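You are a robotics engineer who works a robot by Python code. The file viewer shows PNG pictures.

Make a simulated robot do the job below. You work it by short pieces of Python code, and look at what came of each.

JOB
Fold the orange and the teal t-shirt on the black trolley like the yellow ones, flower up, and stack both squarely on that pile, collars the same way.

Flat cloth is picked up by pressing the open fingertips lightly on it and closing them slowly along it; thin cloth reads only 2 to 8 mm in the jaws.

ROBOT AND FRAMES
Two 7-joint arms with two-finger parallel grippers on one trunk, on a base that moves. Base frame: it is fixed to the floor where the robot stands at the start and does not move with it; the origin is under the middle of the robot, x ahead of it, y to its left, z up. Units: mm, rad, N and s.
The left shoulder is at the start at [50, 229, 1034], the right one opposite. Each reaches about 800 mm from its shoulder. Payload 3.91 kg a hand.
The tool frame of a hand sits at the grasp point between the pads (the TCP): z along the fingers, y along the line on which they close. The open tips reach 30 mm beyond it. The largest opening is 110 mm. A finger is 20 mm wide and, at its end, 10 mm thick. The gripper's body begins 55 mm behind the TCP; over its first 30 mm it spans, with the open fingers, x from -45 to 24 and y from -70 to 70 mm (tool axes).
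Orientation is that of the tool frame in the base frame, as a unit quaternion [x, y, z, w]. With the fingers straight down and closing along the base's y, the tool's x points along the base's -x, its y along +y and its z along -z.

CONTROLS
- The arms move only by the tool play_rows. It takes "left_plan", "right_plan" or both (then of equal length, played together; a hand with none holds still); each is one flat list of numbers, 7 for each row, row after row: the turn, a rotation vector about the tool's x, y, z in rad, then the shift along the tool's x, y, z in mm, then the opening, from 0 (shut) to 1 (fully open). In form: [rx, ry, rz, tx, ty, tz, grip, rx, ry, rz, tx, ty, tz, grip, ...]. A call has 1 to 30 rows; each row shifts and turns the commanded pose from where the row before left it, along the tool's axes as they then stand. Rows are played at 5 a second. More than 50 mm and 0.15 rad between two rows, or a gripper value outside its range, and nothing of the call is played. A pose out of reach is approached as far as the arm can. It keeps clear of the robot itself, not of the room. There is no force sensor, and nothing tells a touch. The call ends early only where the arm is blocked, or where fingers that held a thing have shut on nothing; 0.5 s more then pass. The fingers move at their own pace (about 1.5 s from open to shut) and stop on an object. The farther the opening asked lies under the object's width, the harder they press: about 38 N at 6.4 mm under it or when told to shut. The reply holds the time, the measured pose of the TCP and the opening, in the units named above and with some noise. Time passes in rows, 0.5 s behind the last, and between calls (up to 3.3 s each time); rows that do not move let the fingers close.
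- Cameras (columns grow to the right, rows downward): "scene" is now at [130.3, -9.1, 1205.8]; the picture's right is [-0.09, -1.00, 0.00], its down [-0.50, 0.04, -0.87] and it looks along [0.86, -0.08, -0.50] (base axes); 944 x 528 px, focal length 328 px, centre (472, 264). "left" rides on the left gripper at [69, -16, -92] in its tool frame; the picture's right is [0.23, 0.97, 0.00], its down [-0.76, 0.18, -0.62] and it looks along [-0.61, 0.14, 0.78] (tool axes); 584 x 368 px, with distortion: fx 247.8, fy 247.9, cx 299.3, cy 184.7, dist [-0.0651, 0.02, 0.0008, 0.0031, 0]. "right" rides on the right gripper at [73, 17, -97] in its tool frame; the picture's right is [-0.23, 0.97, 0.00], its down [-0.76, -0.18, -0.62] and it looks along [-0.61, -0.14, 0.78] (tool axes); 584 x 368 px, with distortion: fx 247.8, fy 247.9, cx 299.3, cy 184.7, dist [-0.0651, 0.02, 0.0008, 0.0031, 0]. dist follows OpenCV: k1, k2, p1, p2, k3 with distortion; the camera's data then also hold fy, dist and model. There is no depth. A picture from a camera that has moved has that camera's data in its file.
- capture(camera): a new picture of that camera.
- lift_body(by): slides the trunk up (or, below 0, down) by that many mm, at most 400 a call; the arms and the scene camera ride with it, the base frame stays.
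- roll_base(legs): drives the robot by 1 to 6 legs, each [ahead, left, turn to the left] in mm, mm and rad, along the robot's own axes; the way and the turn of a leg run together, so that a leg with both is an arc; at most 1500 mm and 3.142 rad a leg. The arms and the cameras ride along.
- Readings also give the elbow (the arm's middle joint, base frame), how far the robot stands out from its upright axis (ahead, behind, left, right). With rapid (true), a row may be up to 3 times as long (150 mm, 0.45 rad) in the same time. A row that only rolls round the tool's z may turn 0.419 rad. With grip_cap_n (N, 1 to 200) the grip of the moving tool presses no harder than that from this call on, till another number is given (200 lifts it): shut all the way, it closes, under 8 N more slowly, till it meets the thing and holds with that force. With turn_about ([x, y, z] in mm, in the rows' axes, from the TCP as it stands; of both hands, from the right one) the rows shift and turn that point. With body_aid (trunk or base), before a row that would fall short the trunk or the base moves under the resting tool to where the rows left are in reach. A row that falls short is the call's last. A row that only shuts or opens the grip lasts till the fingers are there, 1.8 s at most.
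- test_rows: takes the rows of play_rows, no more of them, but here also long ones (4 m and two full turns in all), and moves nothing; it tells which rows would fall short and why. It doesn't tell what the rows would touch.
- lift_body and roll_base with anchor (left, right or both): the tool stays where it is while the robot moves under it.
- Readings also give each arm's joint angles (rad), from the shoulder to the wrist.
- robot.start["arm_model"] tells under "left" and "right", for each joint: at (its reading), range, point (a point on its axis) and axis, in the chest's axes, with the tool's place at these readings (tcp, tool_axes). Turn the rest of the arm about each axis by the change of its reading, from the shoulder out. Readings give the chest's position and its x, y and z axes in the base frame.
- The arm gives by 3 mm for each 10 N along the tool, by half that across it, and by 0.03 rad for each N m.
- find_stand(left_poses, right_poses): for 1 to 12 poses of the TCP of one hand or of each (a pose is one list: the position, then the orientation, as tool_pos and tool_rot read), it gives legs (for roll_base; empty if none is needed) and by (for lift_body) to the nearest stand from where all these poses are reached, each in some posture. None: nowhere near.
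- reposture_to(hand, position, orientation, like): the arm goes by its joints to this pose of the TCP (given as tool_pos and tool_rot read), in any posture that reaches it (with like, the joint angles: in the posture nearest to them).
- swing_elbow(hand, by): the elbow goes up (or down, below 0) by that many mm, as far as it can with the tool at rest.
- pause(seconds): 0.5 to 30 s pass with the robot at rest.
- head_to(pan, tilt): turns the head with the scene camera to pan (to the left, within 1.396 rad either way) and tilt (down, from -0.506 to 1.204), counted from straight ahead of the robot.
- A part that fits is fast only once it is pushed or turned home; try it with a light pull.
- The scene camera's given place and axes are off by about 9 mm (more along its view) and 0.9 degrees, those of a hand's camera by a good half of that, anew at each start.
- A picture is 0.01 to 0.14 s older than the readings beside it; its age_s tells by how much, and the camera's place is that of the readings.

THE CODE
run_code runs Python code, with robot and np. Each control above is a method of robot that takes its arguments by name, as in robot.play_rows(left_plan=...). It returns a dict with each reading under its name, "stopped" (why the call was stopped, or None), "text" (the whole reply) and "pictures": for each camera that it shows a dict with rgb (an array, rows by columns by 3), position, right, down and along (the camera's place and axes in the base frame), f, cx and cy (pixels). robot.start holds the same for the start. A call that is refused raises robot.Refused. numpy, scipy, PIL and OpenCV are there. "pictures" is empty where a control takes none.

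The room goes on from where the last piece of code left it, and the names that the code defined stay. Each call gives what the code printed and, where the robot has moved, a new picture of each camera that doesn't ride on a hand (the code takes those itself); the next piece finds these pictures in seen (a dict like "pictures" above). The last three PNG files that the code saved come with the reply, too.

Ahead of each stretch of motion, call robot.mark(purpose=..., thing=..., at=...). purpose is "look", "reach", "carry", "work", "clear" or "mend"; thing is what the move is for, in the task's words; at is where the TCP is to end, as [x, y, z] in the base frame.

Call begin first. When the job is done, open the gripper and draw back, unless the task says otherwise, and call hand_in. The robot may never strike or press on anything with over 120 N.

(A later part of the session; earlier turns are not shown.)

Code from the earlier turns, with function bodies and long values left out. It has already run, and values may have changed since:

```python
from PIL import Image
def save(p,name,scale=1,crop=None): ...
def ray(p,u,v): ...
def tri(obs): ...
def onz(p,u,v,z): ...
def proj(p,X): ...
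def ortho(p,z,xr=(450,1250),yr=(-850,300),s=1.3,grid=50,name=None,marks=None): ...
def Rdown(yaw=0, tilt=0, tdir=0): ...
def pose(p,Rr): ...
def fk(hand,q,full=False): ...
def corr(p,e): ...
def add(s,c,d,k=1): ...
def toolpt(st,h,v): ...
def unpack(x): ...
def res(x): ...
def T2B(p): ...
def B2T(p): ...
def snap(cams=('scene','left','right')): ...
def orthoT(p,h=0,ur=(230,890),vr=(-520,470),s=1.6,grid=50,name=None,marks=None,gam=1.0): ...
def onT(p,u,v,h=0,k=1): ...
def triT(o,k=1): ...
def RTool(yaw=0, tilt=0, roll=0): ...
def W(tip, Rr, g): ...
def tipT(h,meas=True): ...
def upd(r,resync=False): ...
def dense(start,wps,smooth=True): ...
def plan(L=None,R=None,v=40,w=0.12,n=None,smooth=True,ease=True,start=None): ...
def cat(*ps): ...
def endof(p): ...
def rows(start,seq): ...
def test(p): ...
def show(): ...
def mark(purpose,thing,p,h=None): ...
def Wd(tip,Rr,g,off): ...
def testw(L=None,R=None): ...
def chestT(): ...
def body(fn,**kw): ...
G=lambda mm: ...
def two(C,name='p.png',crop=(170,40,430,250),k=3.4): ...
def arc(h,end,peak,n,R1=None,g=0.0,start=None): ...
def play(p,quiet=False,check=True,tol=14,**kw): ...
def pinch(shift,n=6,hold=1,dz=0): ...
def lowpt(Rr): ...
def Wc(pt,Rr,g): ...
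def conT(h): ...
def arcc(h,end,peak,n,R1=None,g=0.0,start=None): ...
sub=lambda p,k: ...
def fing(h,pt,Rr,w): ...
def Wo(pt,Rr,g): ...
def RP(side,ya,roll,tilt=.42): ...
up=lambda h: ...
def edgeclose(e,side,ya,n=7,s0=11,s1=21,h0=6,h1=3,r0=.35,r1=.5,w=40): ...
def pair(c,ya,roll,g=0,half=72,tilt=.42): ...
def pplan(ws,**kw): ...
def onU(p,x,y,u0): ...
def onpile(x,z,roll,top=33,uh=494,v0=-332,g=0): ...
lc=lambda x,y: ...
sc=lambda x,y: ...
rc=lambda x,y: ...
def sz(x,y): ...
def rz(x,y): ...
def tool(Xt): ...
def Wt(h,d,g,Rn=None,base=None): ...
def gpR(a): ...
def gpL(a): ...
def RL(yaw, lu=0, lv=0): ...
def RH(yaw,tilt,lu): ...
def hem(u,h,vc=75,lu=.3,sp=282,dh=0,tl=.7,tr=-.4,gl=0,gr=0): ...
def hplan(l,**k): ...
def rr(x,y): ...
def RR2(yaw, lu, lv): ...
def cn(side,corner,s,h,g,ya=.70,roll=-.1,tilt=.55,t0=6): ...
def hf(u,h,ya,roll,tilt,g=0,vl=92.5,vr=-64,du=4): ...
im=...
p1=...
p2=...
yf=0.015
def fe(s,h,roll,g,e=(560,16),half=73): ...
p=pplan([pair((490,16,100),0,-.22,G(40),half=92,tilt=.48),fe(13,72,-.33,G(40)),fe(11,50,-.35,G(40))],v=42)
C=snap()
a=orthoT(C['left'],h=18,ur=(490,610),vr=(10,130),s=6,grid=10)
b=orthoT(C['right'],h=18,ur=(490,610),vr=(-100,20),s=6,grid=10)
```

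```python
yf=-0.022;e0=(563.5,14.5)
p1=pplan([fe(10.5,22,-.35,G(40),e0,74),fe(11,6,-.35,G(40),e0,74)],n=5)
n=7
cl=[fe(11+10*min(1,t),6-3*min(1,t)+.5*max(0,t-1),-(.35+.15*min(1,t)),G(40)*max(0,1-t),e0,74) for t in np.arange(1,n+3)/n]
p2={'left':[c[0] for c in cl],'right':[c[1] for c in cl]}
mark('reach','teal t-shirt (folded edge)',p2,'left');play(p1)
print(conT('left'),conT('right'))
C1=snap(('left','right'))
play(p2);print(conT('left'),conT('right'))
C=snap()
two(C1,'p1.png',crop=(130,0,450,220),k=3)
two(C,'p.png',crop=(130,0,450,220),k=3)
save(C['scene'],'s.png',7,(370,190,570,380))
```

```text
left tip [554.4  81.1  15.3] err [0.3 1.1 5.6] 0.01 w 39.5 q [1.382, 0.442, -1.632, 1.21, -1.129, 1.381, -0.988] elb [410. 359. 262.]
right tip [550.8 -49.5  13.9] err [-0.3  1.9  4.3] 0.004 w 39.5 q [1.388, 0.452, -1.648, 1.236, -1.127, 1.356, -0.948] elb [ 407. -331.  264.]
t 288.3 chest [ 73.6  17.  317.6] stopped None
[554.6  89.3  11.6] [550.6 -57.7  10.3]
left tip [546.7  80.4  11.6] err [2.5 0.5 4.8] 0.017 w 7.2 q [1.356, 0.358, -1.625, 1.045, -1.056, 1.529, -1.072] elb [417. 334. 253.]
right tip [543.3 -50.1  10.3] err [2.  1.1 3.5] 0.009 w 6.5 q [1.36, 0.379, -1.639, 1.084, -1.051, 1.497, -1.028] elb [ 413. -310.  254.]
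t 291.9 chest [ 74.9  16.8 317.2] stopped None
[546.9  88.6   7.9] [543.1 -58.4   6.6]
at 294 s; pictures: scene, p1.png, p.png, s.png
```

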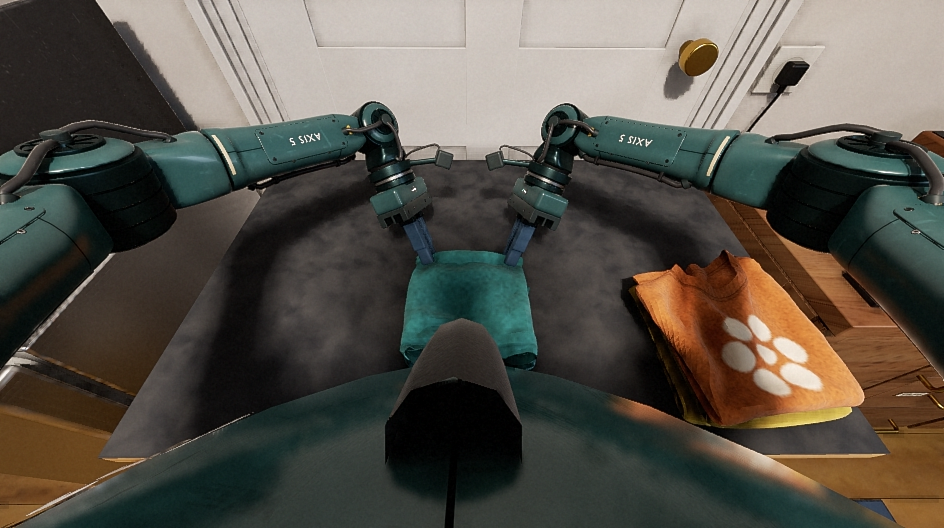

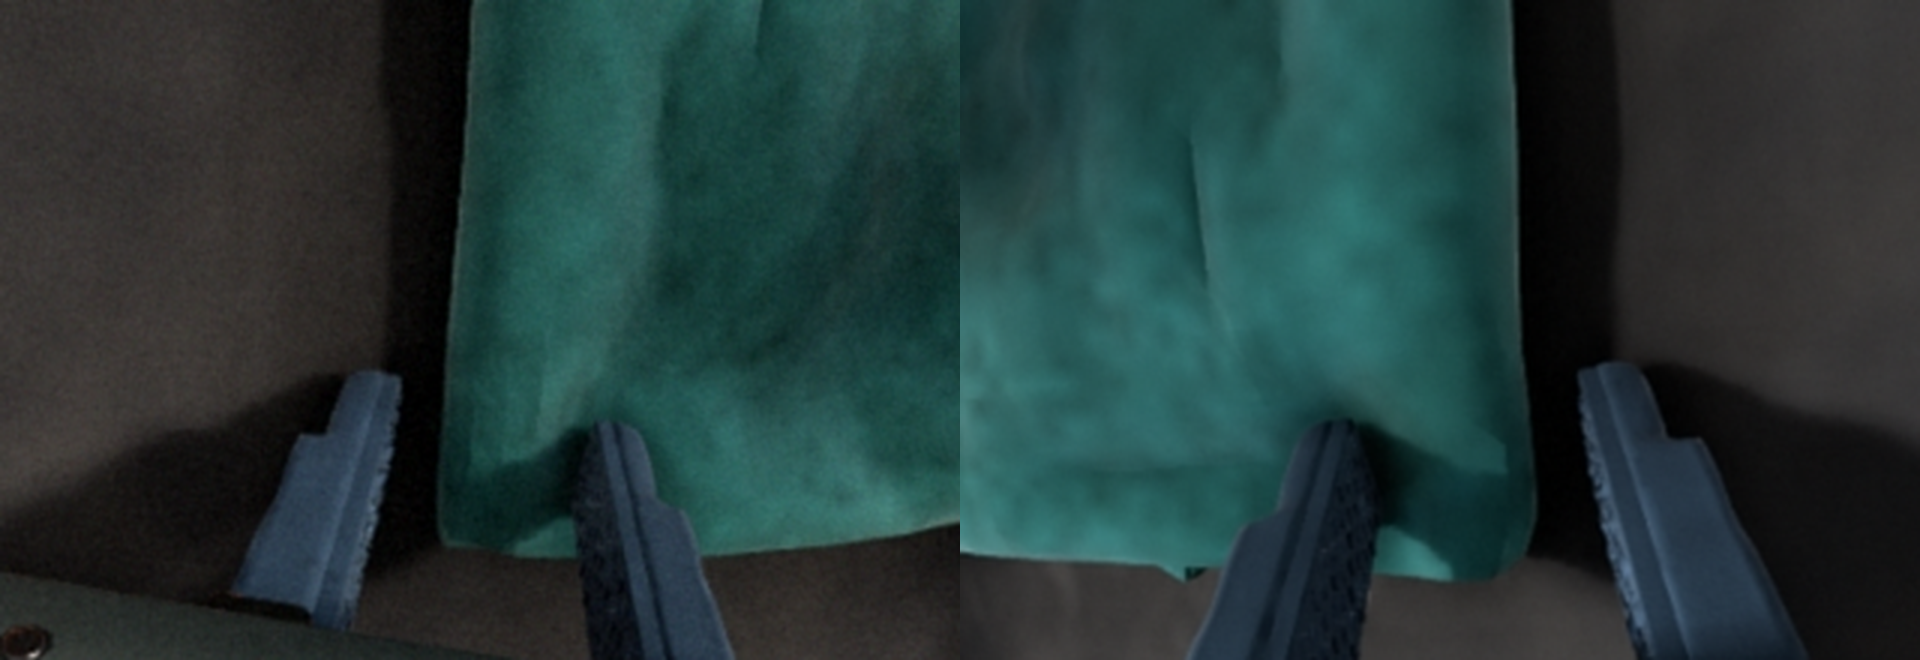

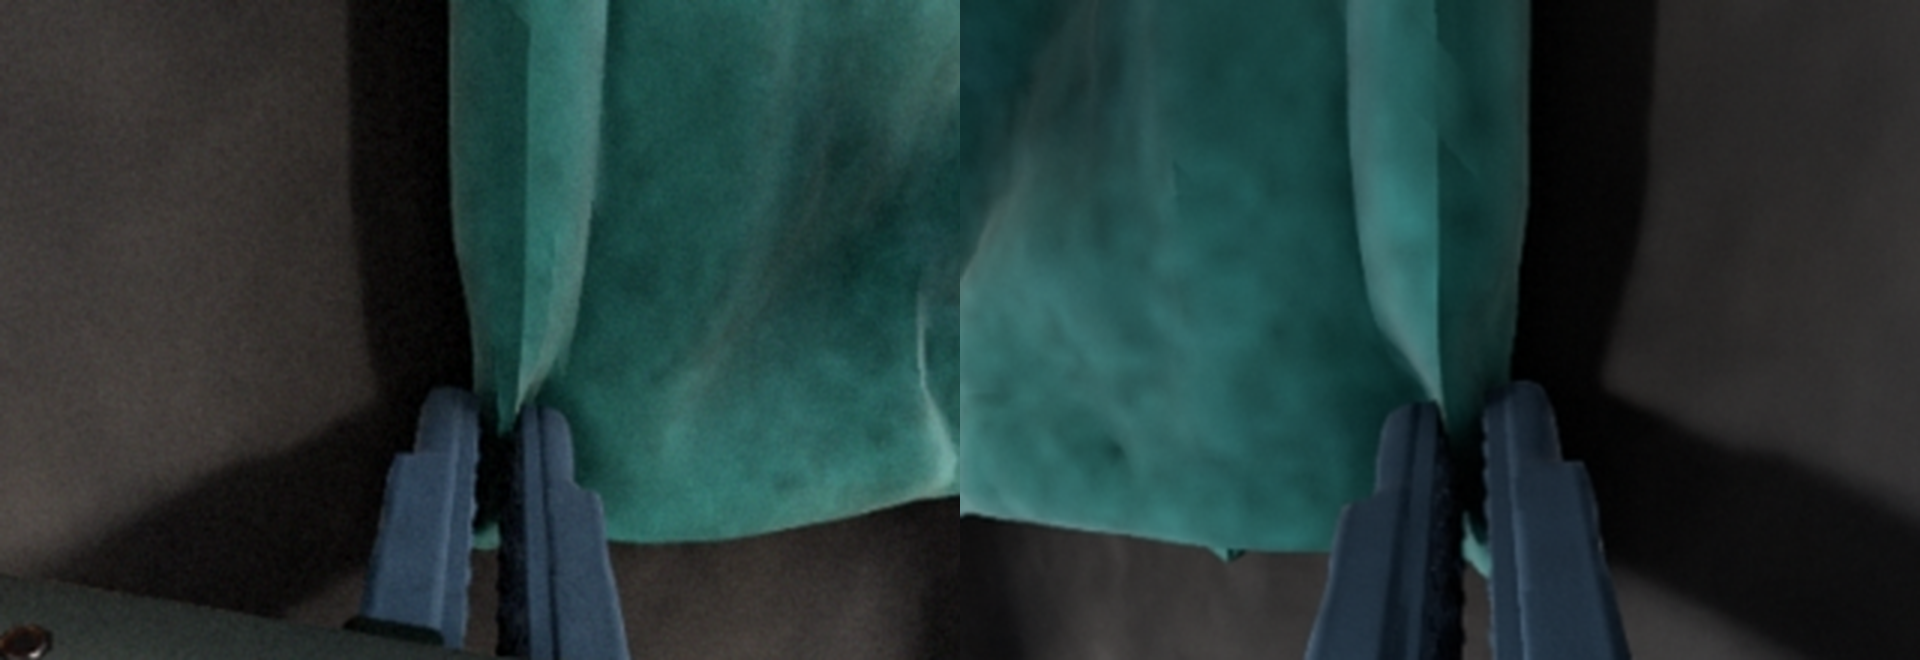

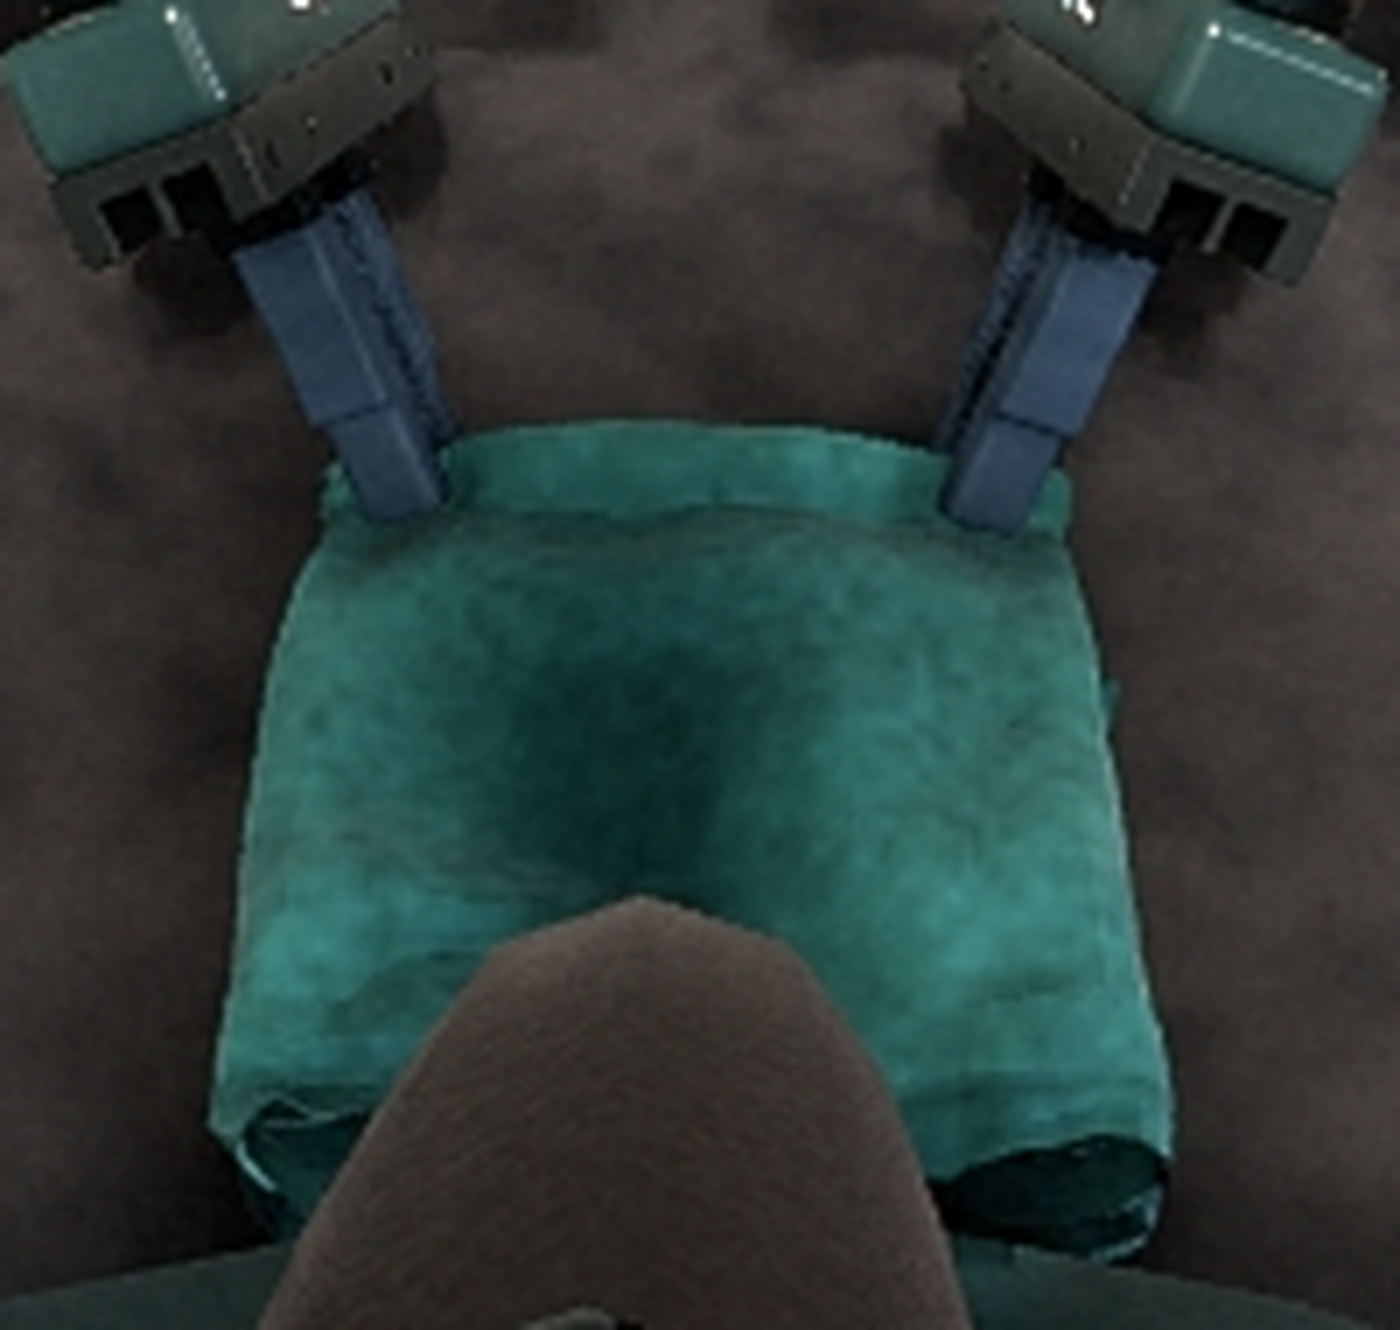

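```python
def hp(u,v,h,roll,ya=0,g=0,half=74,tilt=.42): return pair((u,v,h),ya,roll,g,half,tilt)
p=pplan([hp(538,14.5,45,-.42,yf),hp(522,14.5,140,-.15,yf),hp(522,12,225,.08,-.01),hp(545,5,305,.22,0)],v=32,w=.1)
mark('carry','teal t-shirt (to the pile)',p,'left');play(p)
C=snap()
save(C['scene'],'s.png',2)
two(C,'p.png',crop=(130,0,450,220),k=3)
```

```text
left tip [545.7  72.4 309.7] err [0.6 1.7 1. ] 0.008 w 6.5 q [1.95, 0.651, -1.459, 1.744, -1.248, 1.37, -0.356] elb [366. 417. 417.]
right tip [545.4 -58.  306.9] err [ 0.5  2.8 -1.7] 0.006 w 6.1 q [1.951, 0.693, -1.47, 1.751, -1.229, 1.379, -0.407] elb [ 357. -396.  414.]
t 297.5 chest [ 75.5  17.1 319.1] stopped None
at 299 s; pictures: scene, s.png, p.png
```

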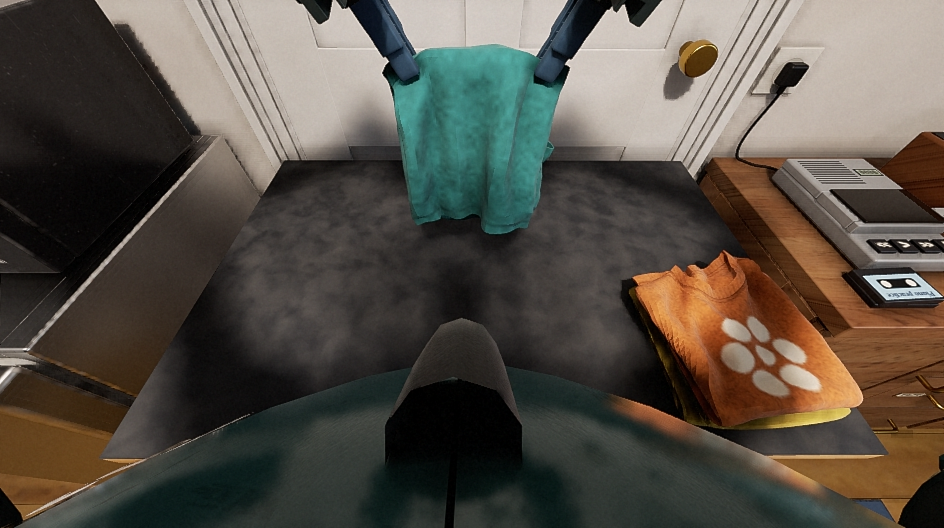

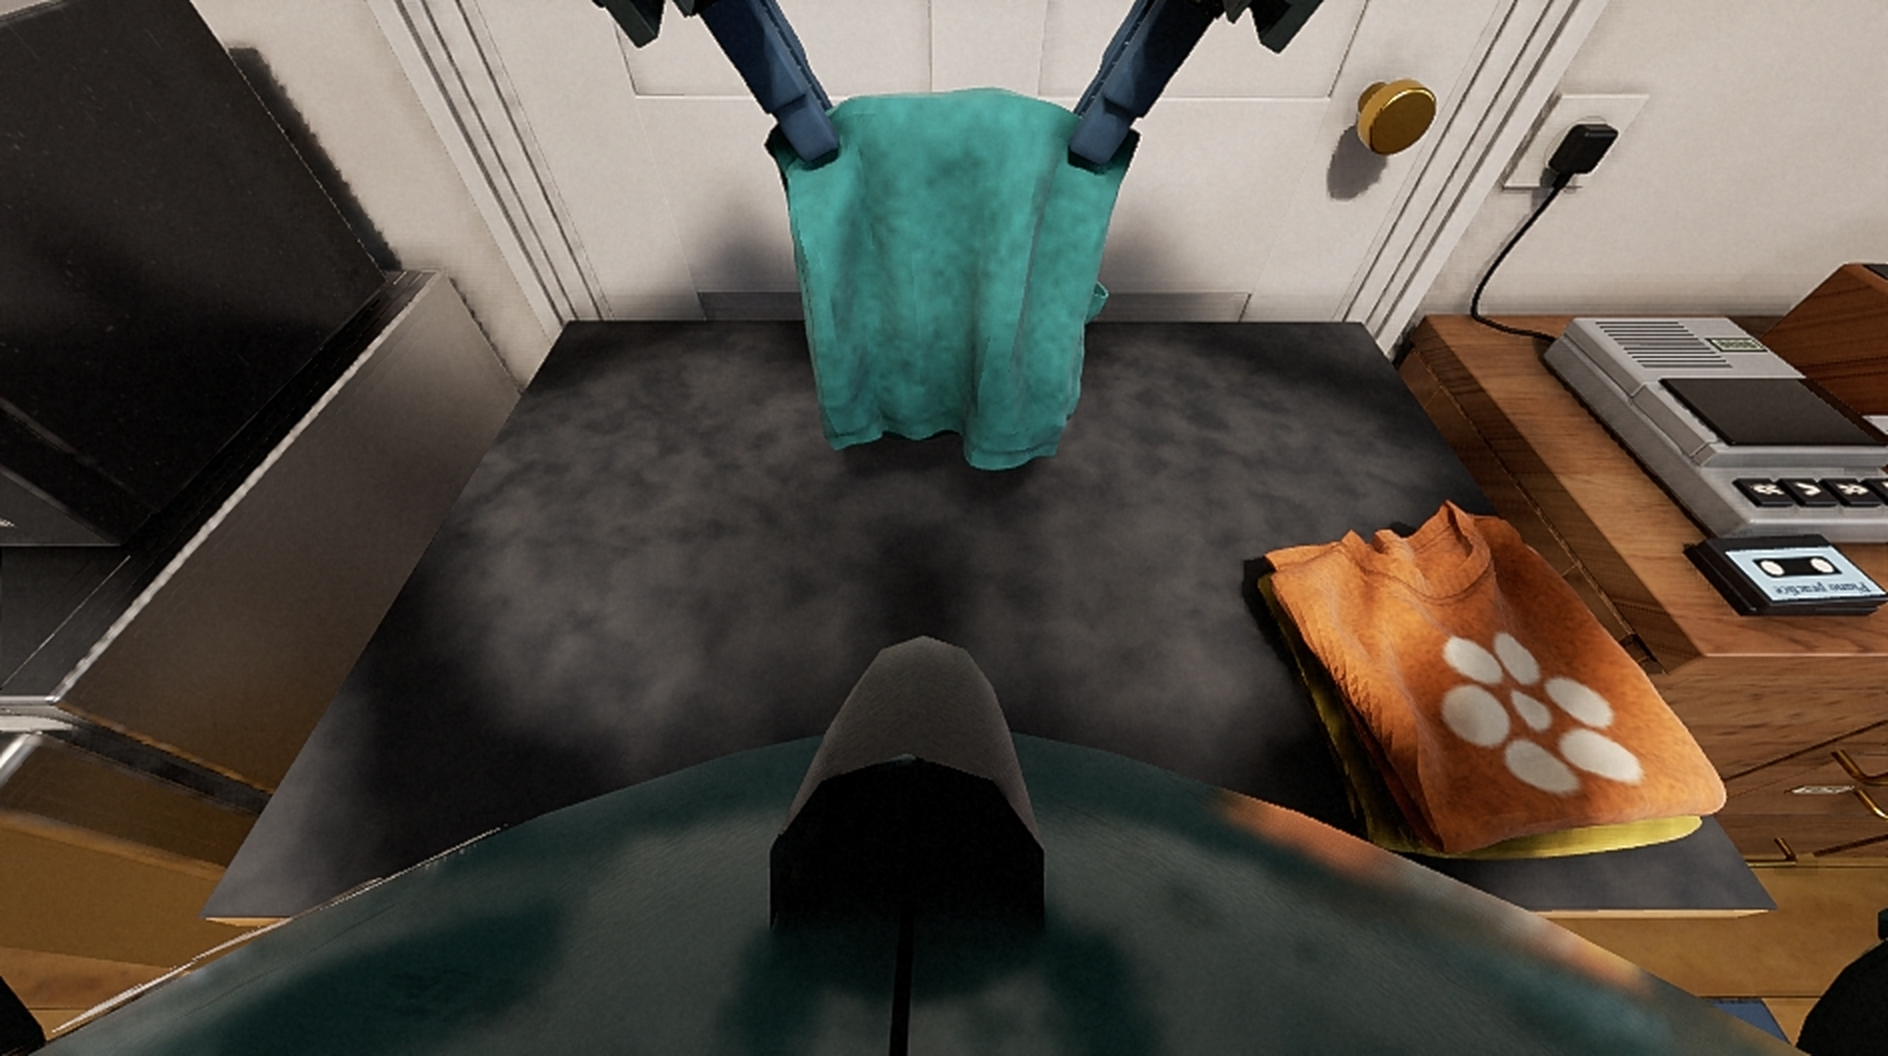

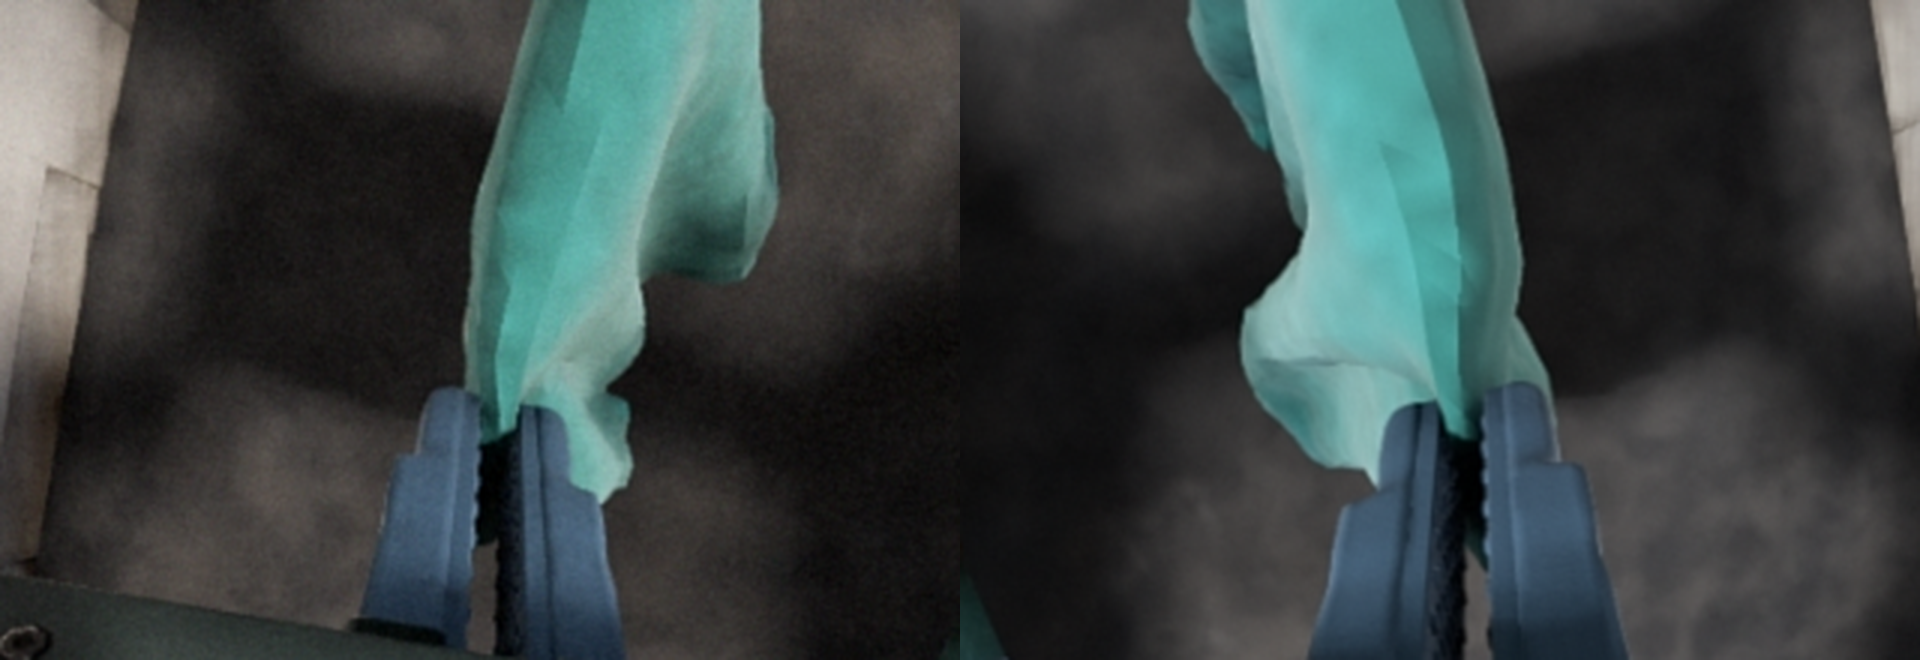

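```python
Cp=C
robot.mark(purpose='carry',thing='teal t-shirt (to the pile)',at=[float(x) for x in T2B([370,-110,335]).round()])
body(robot.roll_base,legs=[[-172,-185,0.004]])
C=snap()
save(C['scene'],'s.png',2)
save(C['right'],'r.png',2.4)
```

```text
left tip [ 373.7 -110.9  309.3] err [0.5 2.1 0.5] 0.008 w 6.5 q [1.95, 0.653, -1.459, 1.745, -1.248, 1.368, -0.356] elb [194. 233. 417.]
right tip [ 373.3 -241.6  306.9] err [ 0.3  2.9 -1.8] 0.005 w 6.1 q [1.951, 0.693, -1.47, 1.751, -1.229, 1.379, -0.407] elb [ 185. -579.  414.]
t 302.4 chest [ -96.4 -167.2  319.1] stopped None
[160.4, -378.4, -0.071]
at 303 s; pictures: scene, s.png, r.png
```

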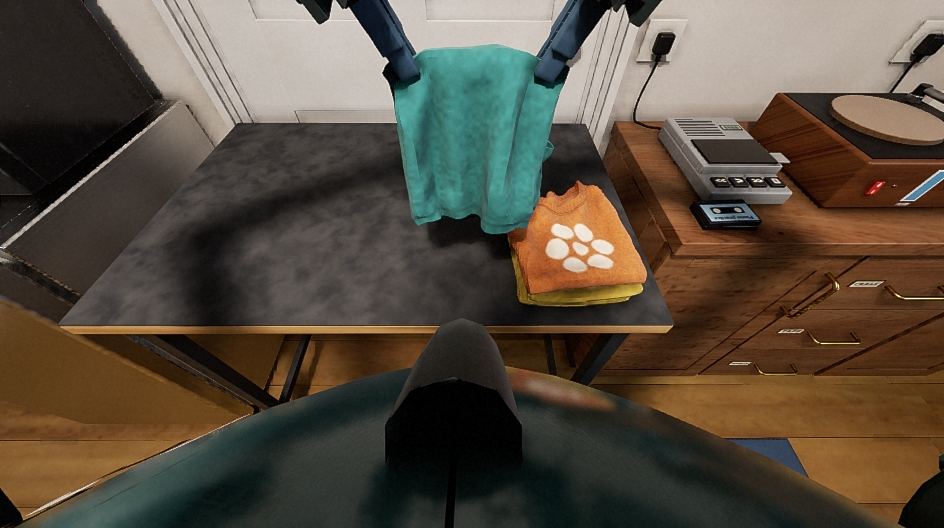

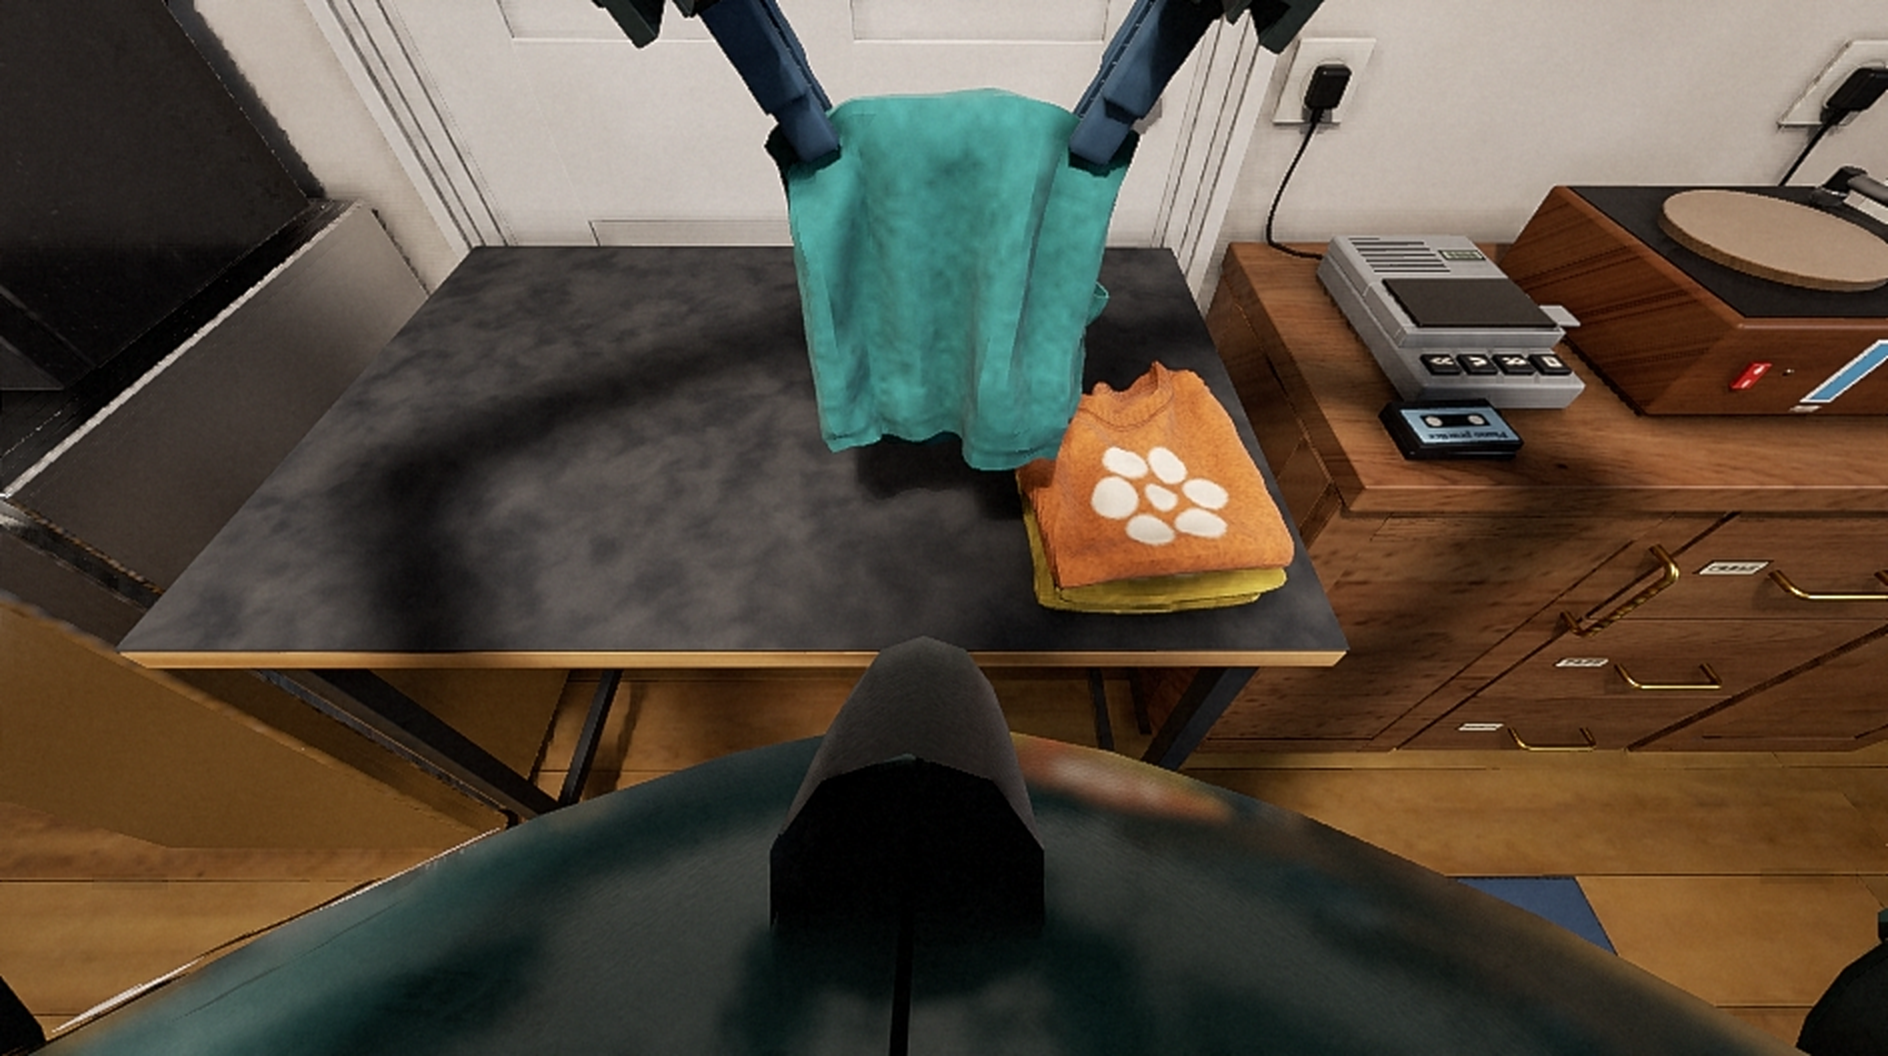

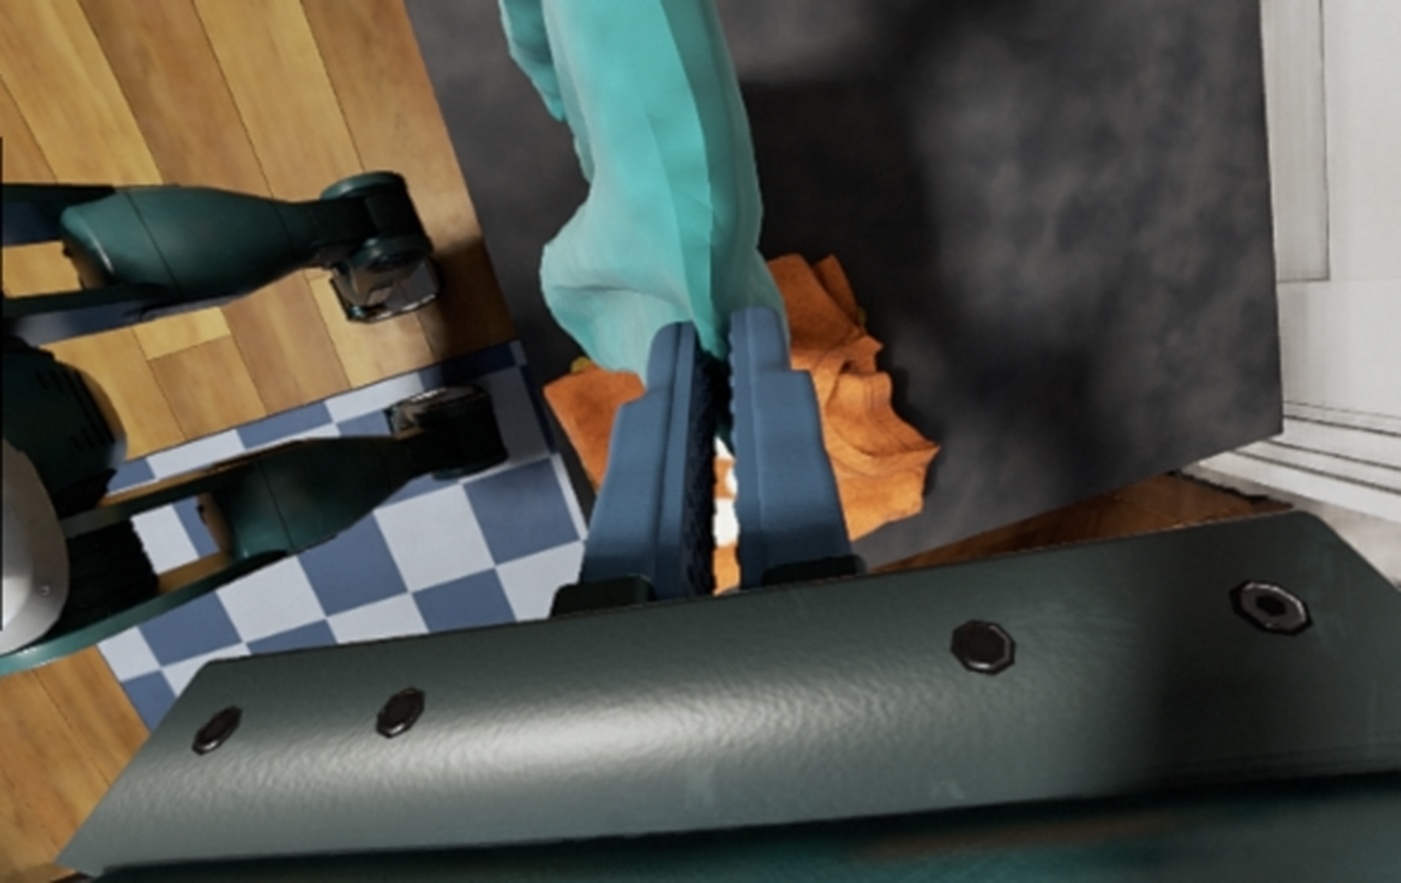

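```python
for nm,a,b in [('flower',(1532,709),(1161,496)),('nearL',(1442,852),(1061,587)),('nearR',(1722,808),(1292,560)),('collarR',(1448,501),(1157,361)),('shoulderR',(1503,518),(1192,371)),('collarL',(1385,529),(1101,381)),('neck low',(1450,602),(1135,428)),('petalL',(1475,716),(1114,497)),('petalR',(1578,700),(1205,493)),('petalN',(1541,765),(1150,529)),('yel nearR',(1701,818),(1285,572))]:
    print(nm,triT([(Cp['scene'],*a),(C['scene'],*b)],2))
for nm,a,b in [('hem R bulge',(972,467),(545,255)),('hem R corner',(1057,455),(625,372))]:
    print(nm,triT([(C['scene'],a[0]/2,a[1]/2),(C['right'],b[0]/2.4,b[1]/2.4)]))
print([onU(C['scene'],x/2,y/2,365) for x,y in [(835,450),(920,438),(972,467),(1057,455)]])
orthoT(C['scene'],h=60,ur=(250,560),vr=(-470,-190),s=3.4,grid=25,name='o.png')
```

```text
flower (array([ 354.9, -337.3,   67.9]), [0.4, 0.4])
nearL (array([ 279.9, -254.1,   55.6]), [0.2, 0.2])
nearR (array([ 302.3, -423.7,   55.5]), [0.7, 0.7])
collarR (array([ 520. , -368.6,   69.1]), [0.2, 0.2])
shoulderR (array([ 497.5, -393.6,   75.4]), [0.2, 0.2])
collarL (array([ 498. , -314.8,   63.1]), [0.5, 0.5])
neck low (array([ 435.9, -333.5,   61.7]), [1.3, 1.3])
petalL (array([ 350.3, -299.8,   70.6]), [0.6, 0.6])
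petalR (array([ 363.2, -374.8,   61.9]), [0.2, 0.2])
petalN (array([ 321. , -321.6,   69.7]), [0.3, 0.3])
yel nearR (array([ 301.1, -423.6,   41.8]), [1.1, 1.1])
hem R bulge (array([ 316.9, -189.3,  137.1]), [0.6, 0.6])
hem R corner (array([ 336.6, -251.5,  128.1]), [3.7, 3.7])
[array([365. , -93.7, 105.6]), array([ 365. , -155.3,  117.4]), array([ 365. , -193.2,   88.3]), array([ 365. , -254.8,  100.7])]
at 303 s; pictures: o.png
```

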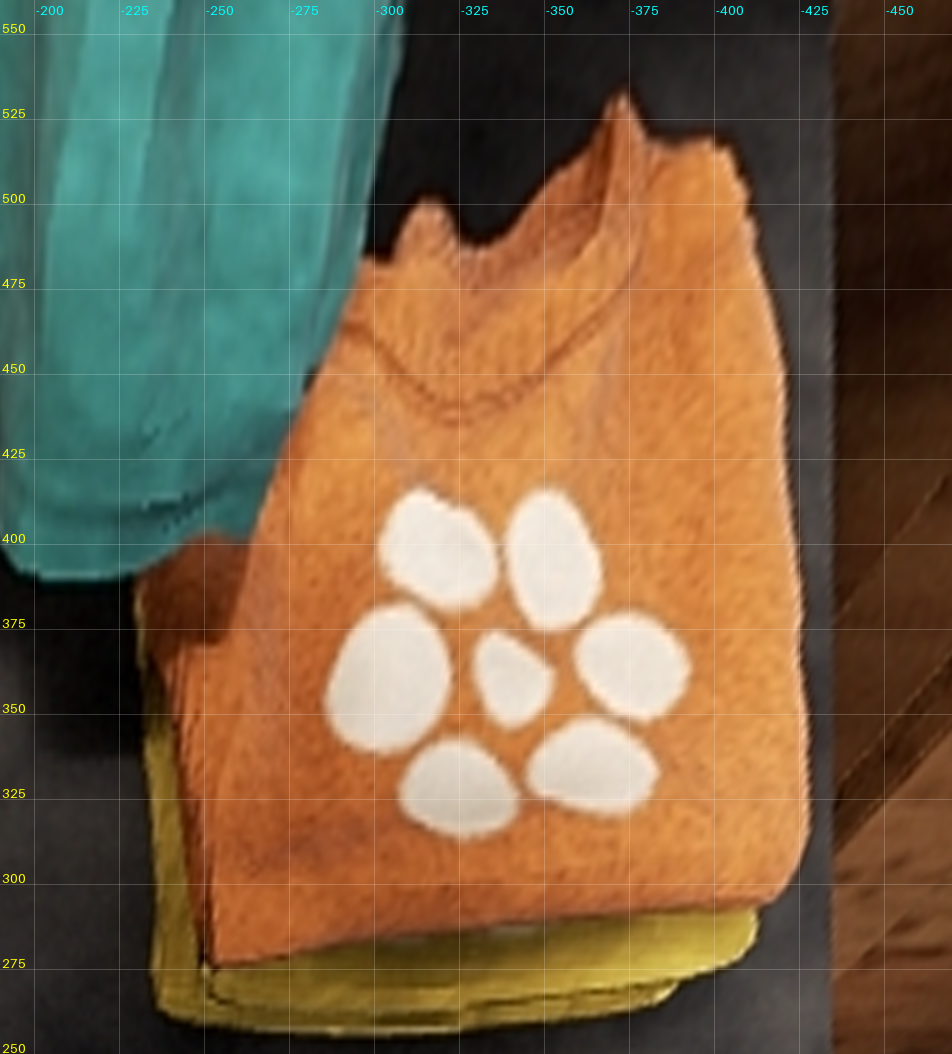

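```python
YP=.05
def op(u,h,roll,g=0,half=77,tilt=.34,v0=-336): return pair((u,v0+YP*(u-286),h),YP,roll,g,half,tilt)
pa=pplan([hp(470,-265,308,.3,.03,half=76,tilt=.37),op(528,302,.35),op(532,275,.36)],v=30,w=.1)
pb=pplan([op(526,246,.38),op(495,232,.42),op(455,208,.47),op(405,162,.53),op(355,116,.6),op(312,84,.66)],v=30,start=endof(pa))
print(test(cat(pa,pb)))
mark('carry','teal t-shirt (onto the pile)',pb,'left');play(pa)
C=snap()
save(C['scene'],'s.png',4,(430,20,730,320))
two(C,'p.png',crop=(130,0,450,220),k=3)
```

```text
every row is in reach
left tip [ 530.1 -252.9  279.7] err [1.5 2.5 1.6] 0.01 w 6.5 q [1.869, -0.04, -1.566, 0.822, -1.443, 1.283, -0.562] elb [249.  29. 410.]
right tip [ 535.8 -389.2  276. ] err [ 0.6  2.8 -2. ] 0.008 w 6.1 q [1.812, 0.675, -1.48, 1.131, -1.349, 1.403, -1.077] elb [ 199. -575.  381.]
t 306.0 chest [ -96.6 -167.4  319.1] stopped None
at 307 s; pictures: scene, s.png, p.png
```

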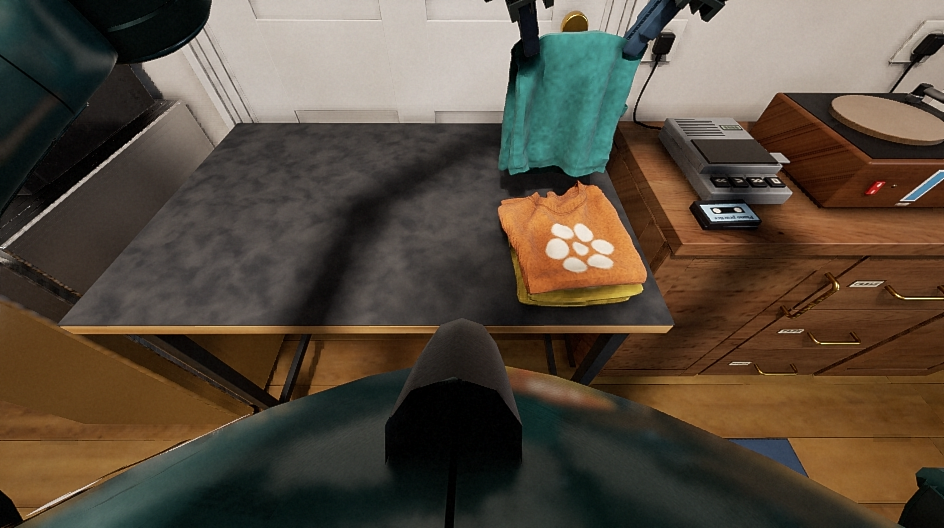

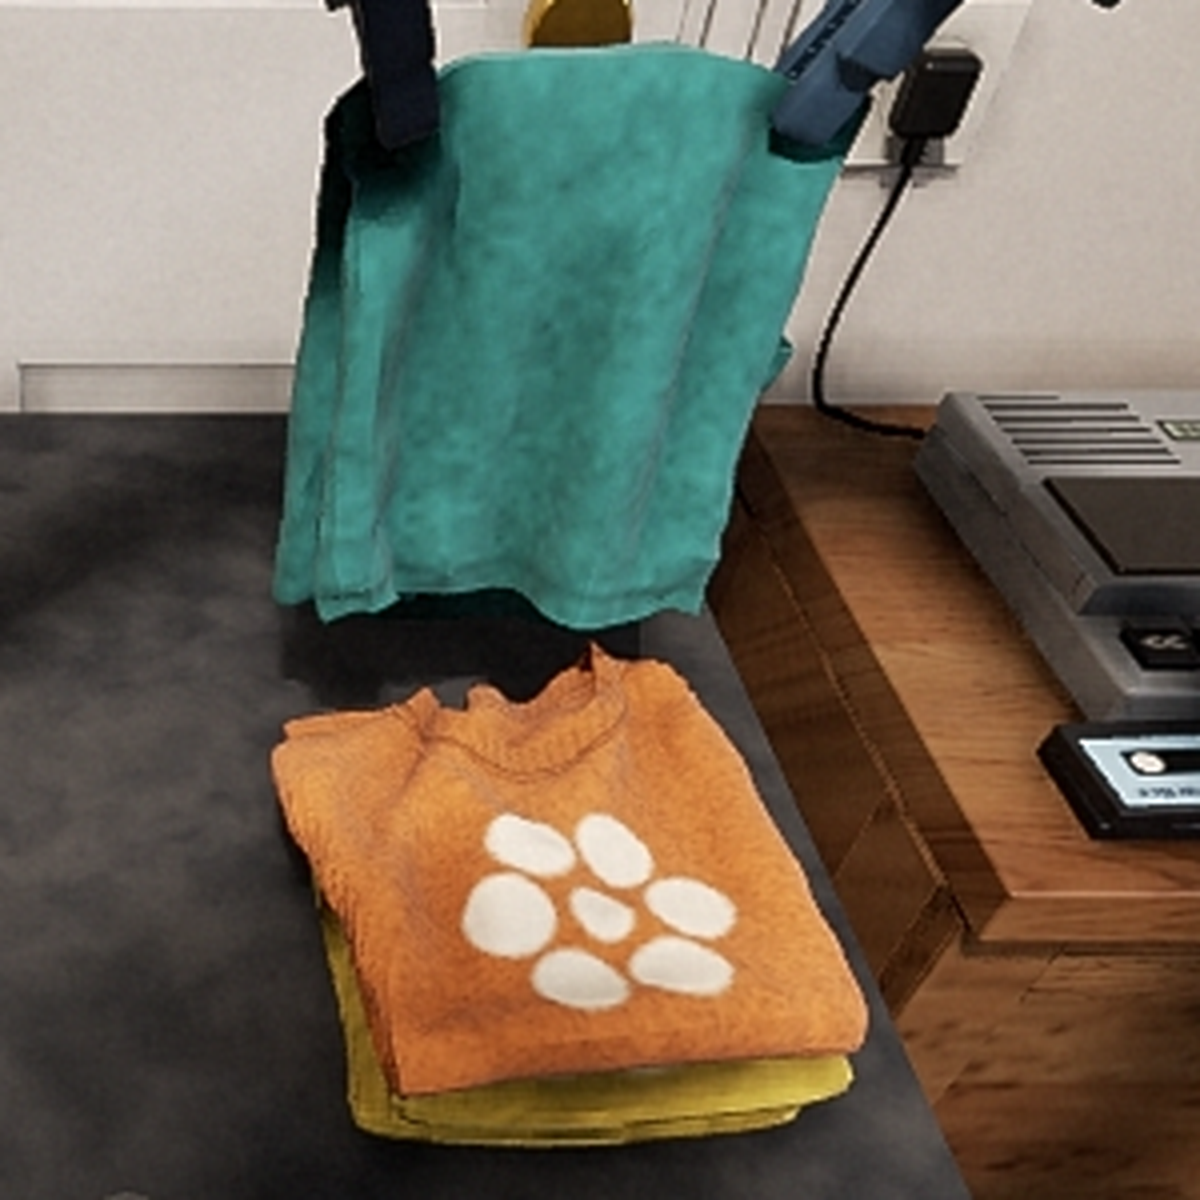

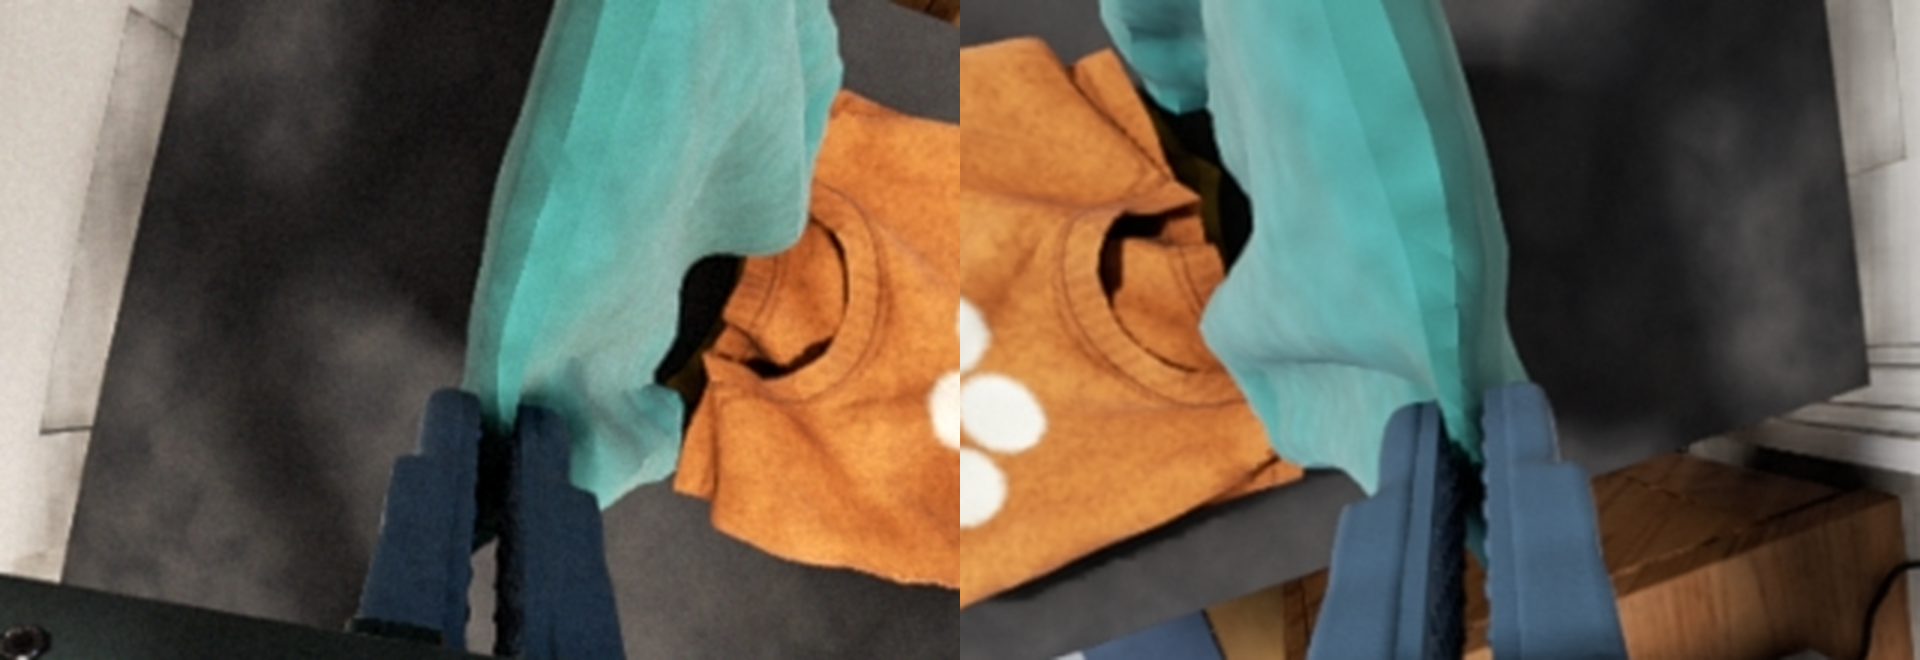

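```python
s4=lambda x,y:(C['scene'],430+x/4,20+y/4)
l3=lambda x,y:(C['left'],130+x/3,y/3)
r3=lambda x,y:(C['right'],130+(x-960)/3,y/3)
print('bulge',triT([s4(580,630),r3(1203,327)]),triT([s4(570,628),l3(803,235)]))
print('hemL',triT([s4(325,623),l3(672,470)]),triT([s4(380,612),l3(680,395)]))
print('hemR',triT([s4(697,612),r3(1372,492)]))
print('orange farL',triT([s4(286,720),l3(677,490),r3(1110,50)]),'shoulderL',triT([s4(272,750),l3(714,525),r3(1035,38)]),'collarL',triT([s4(425,688),l3(704,353),r3(1198,197)]))
```

```text
bulge (array([ 483.9, -346.6,  101.9]), [0.1, 0.1]) (array([ 484.1, -344.3,  102.9]), [1.9, 1.9])
hemL (array([ 489.4, -240.1,  101.1]), [0.5, 0.5]) (array([ 500.8, -267.7,   98.2]), [3.1, 3.1])
hemR (array([ 530.1, -424.6,   77.8]), [8.1, 8.1])
orange farL (array([ 481.8, -227.7,   53.7]), [1.9, 1.0, 2.5]) shoulderL (array([ 457.2, -219.7,   57.8]), [1.7, 0.5, 2.2]) collarL (array([ 497.9, -291.5,   59.6]), [1.9, 0.7, 2.1])
at 307 s; pictures: none, as the robot has not moved
```

```python
pb=pplan([op(522,246,.38),op(493,230,.42),op(447,207,.47),op(397,166,.53)],v=24,w=.1)
robot.mark(purpose='carry',thing='teal t-shirt (onto the pile)',at=[float(x) for x in op(312,84,.66)[0][0].round()]);play(pb)
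C=snap()
save(C['scene'],'s.png',4,(430,50,730,320))
two(C,'p.png',crop=(0,0,584,260),k=1.7)
```

```text
left tip [ 395.3 -260.7  170.3] err [1.7 1.5 1.2] 0.008 w 6.5 q [1.881, 0.161, -1.798, 1.754, -1.902, 1.093, 0.319] elb [250.  91. 409.]
right tip [ 400.4 -396.5  168. ] err [ 0.2  2.5 -0.9] 0.006 w 6.1 q [1.663, 1.201, -1.581, 2.058, -1.695, 1.033, -0.628] elb [  83. -679.  331.]
t 309.1 chest [ -96.5 -167.3  319.3] stopped None
at 310 s; pictures: scene, s.png, p.png
```

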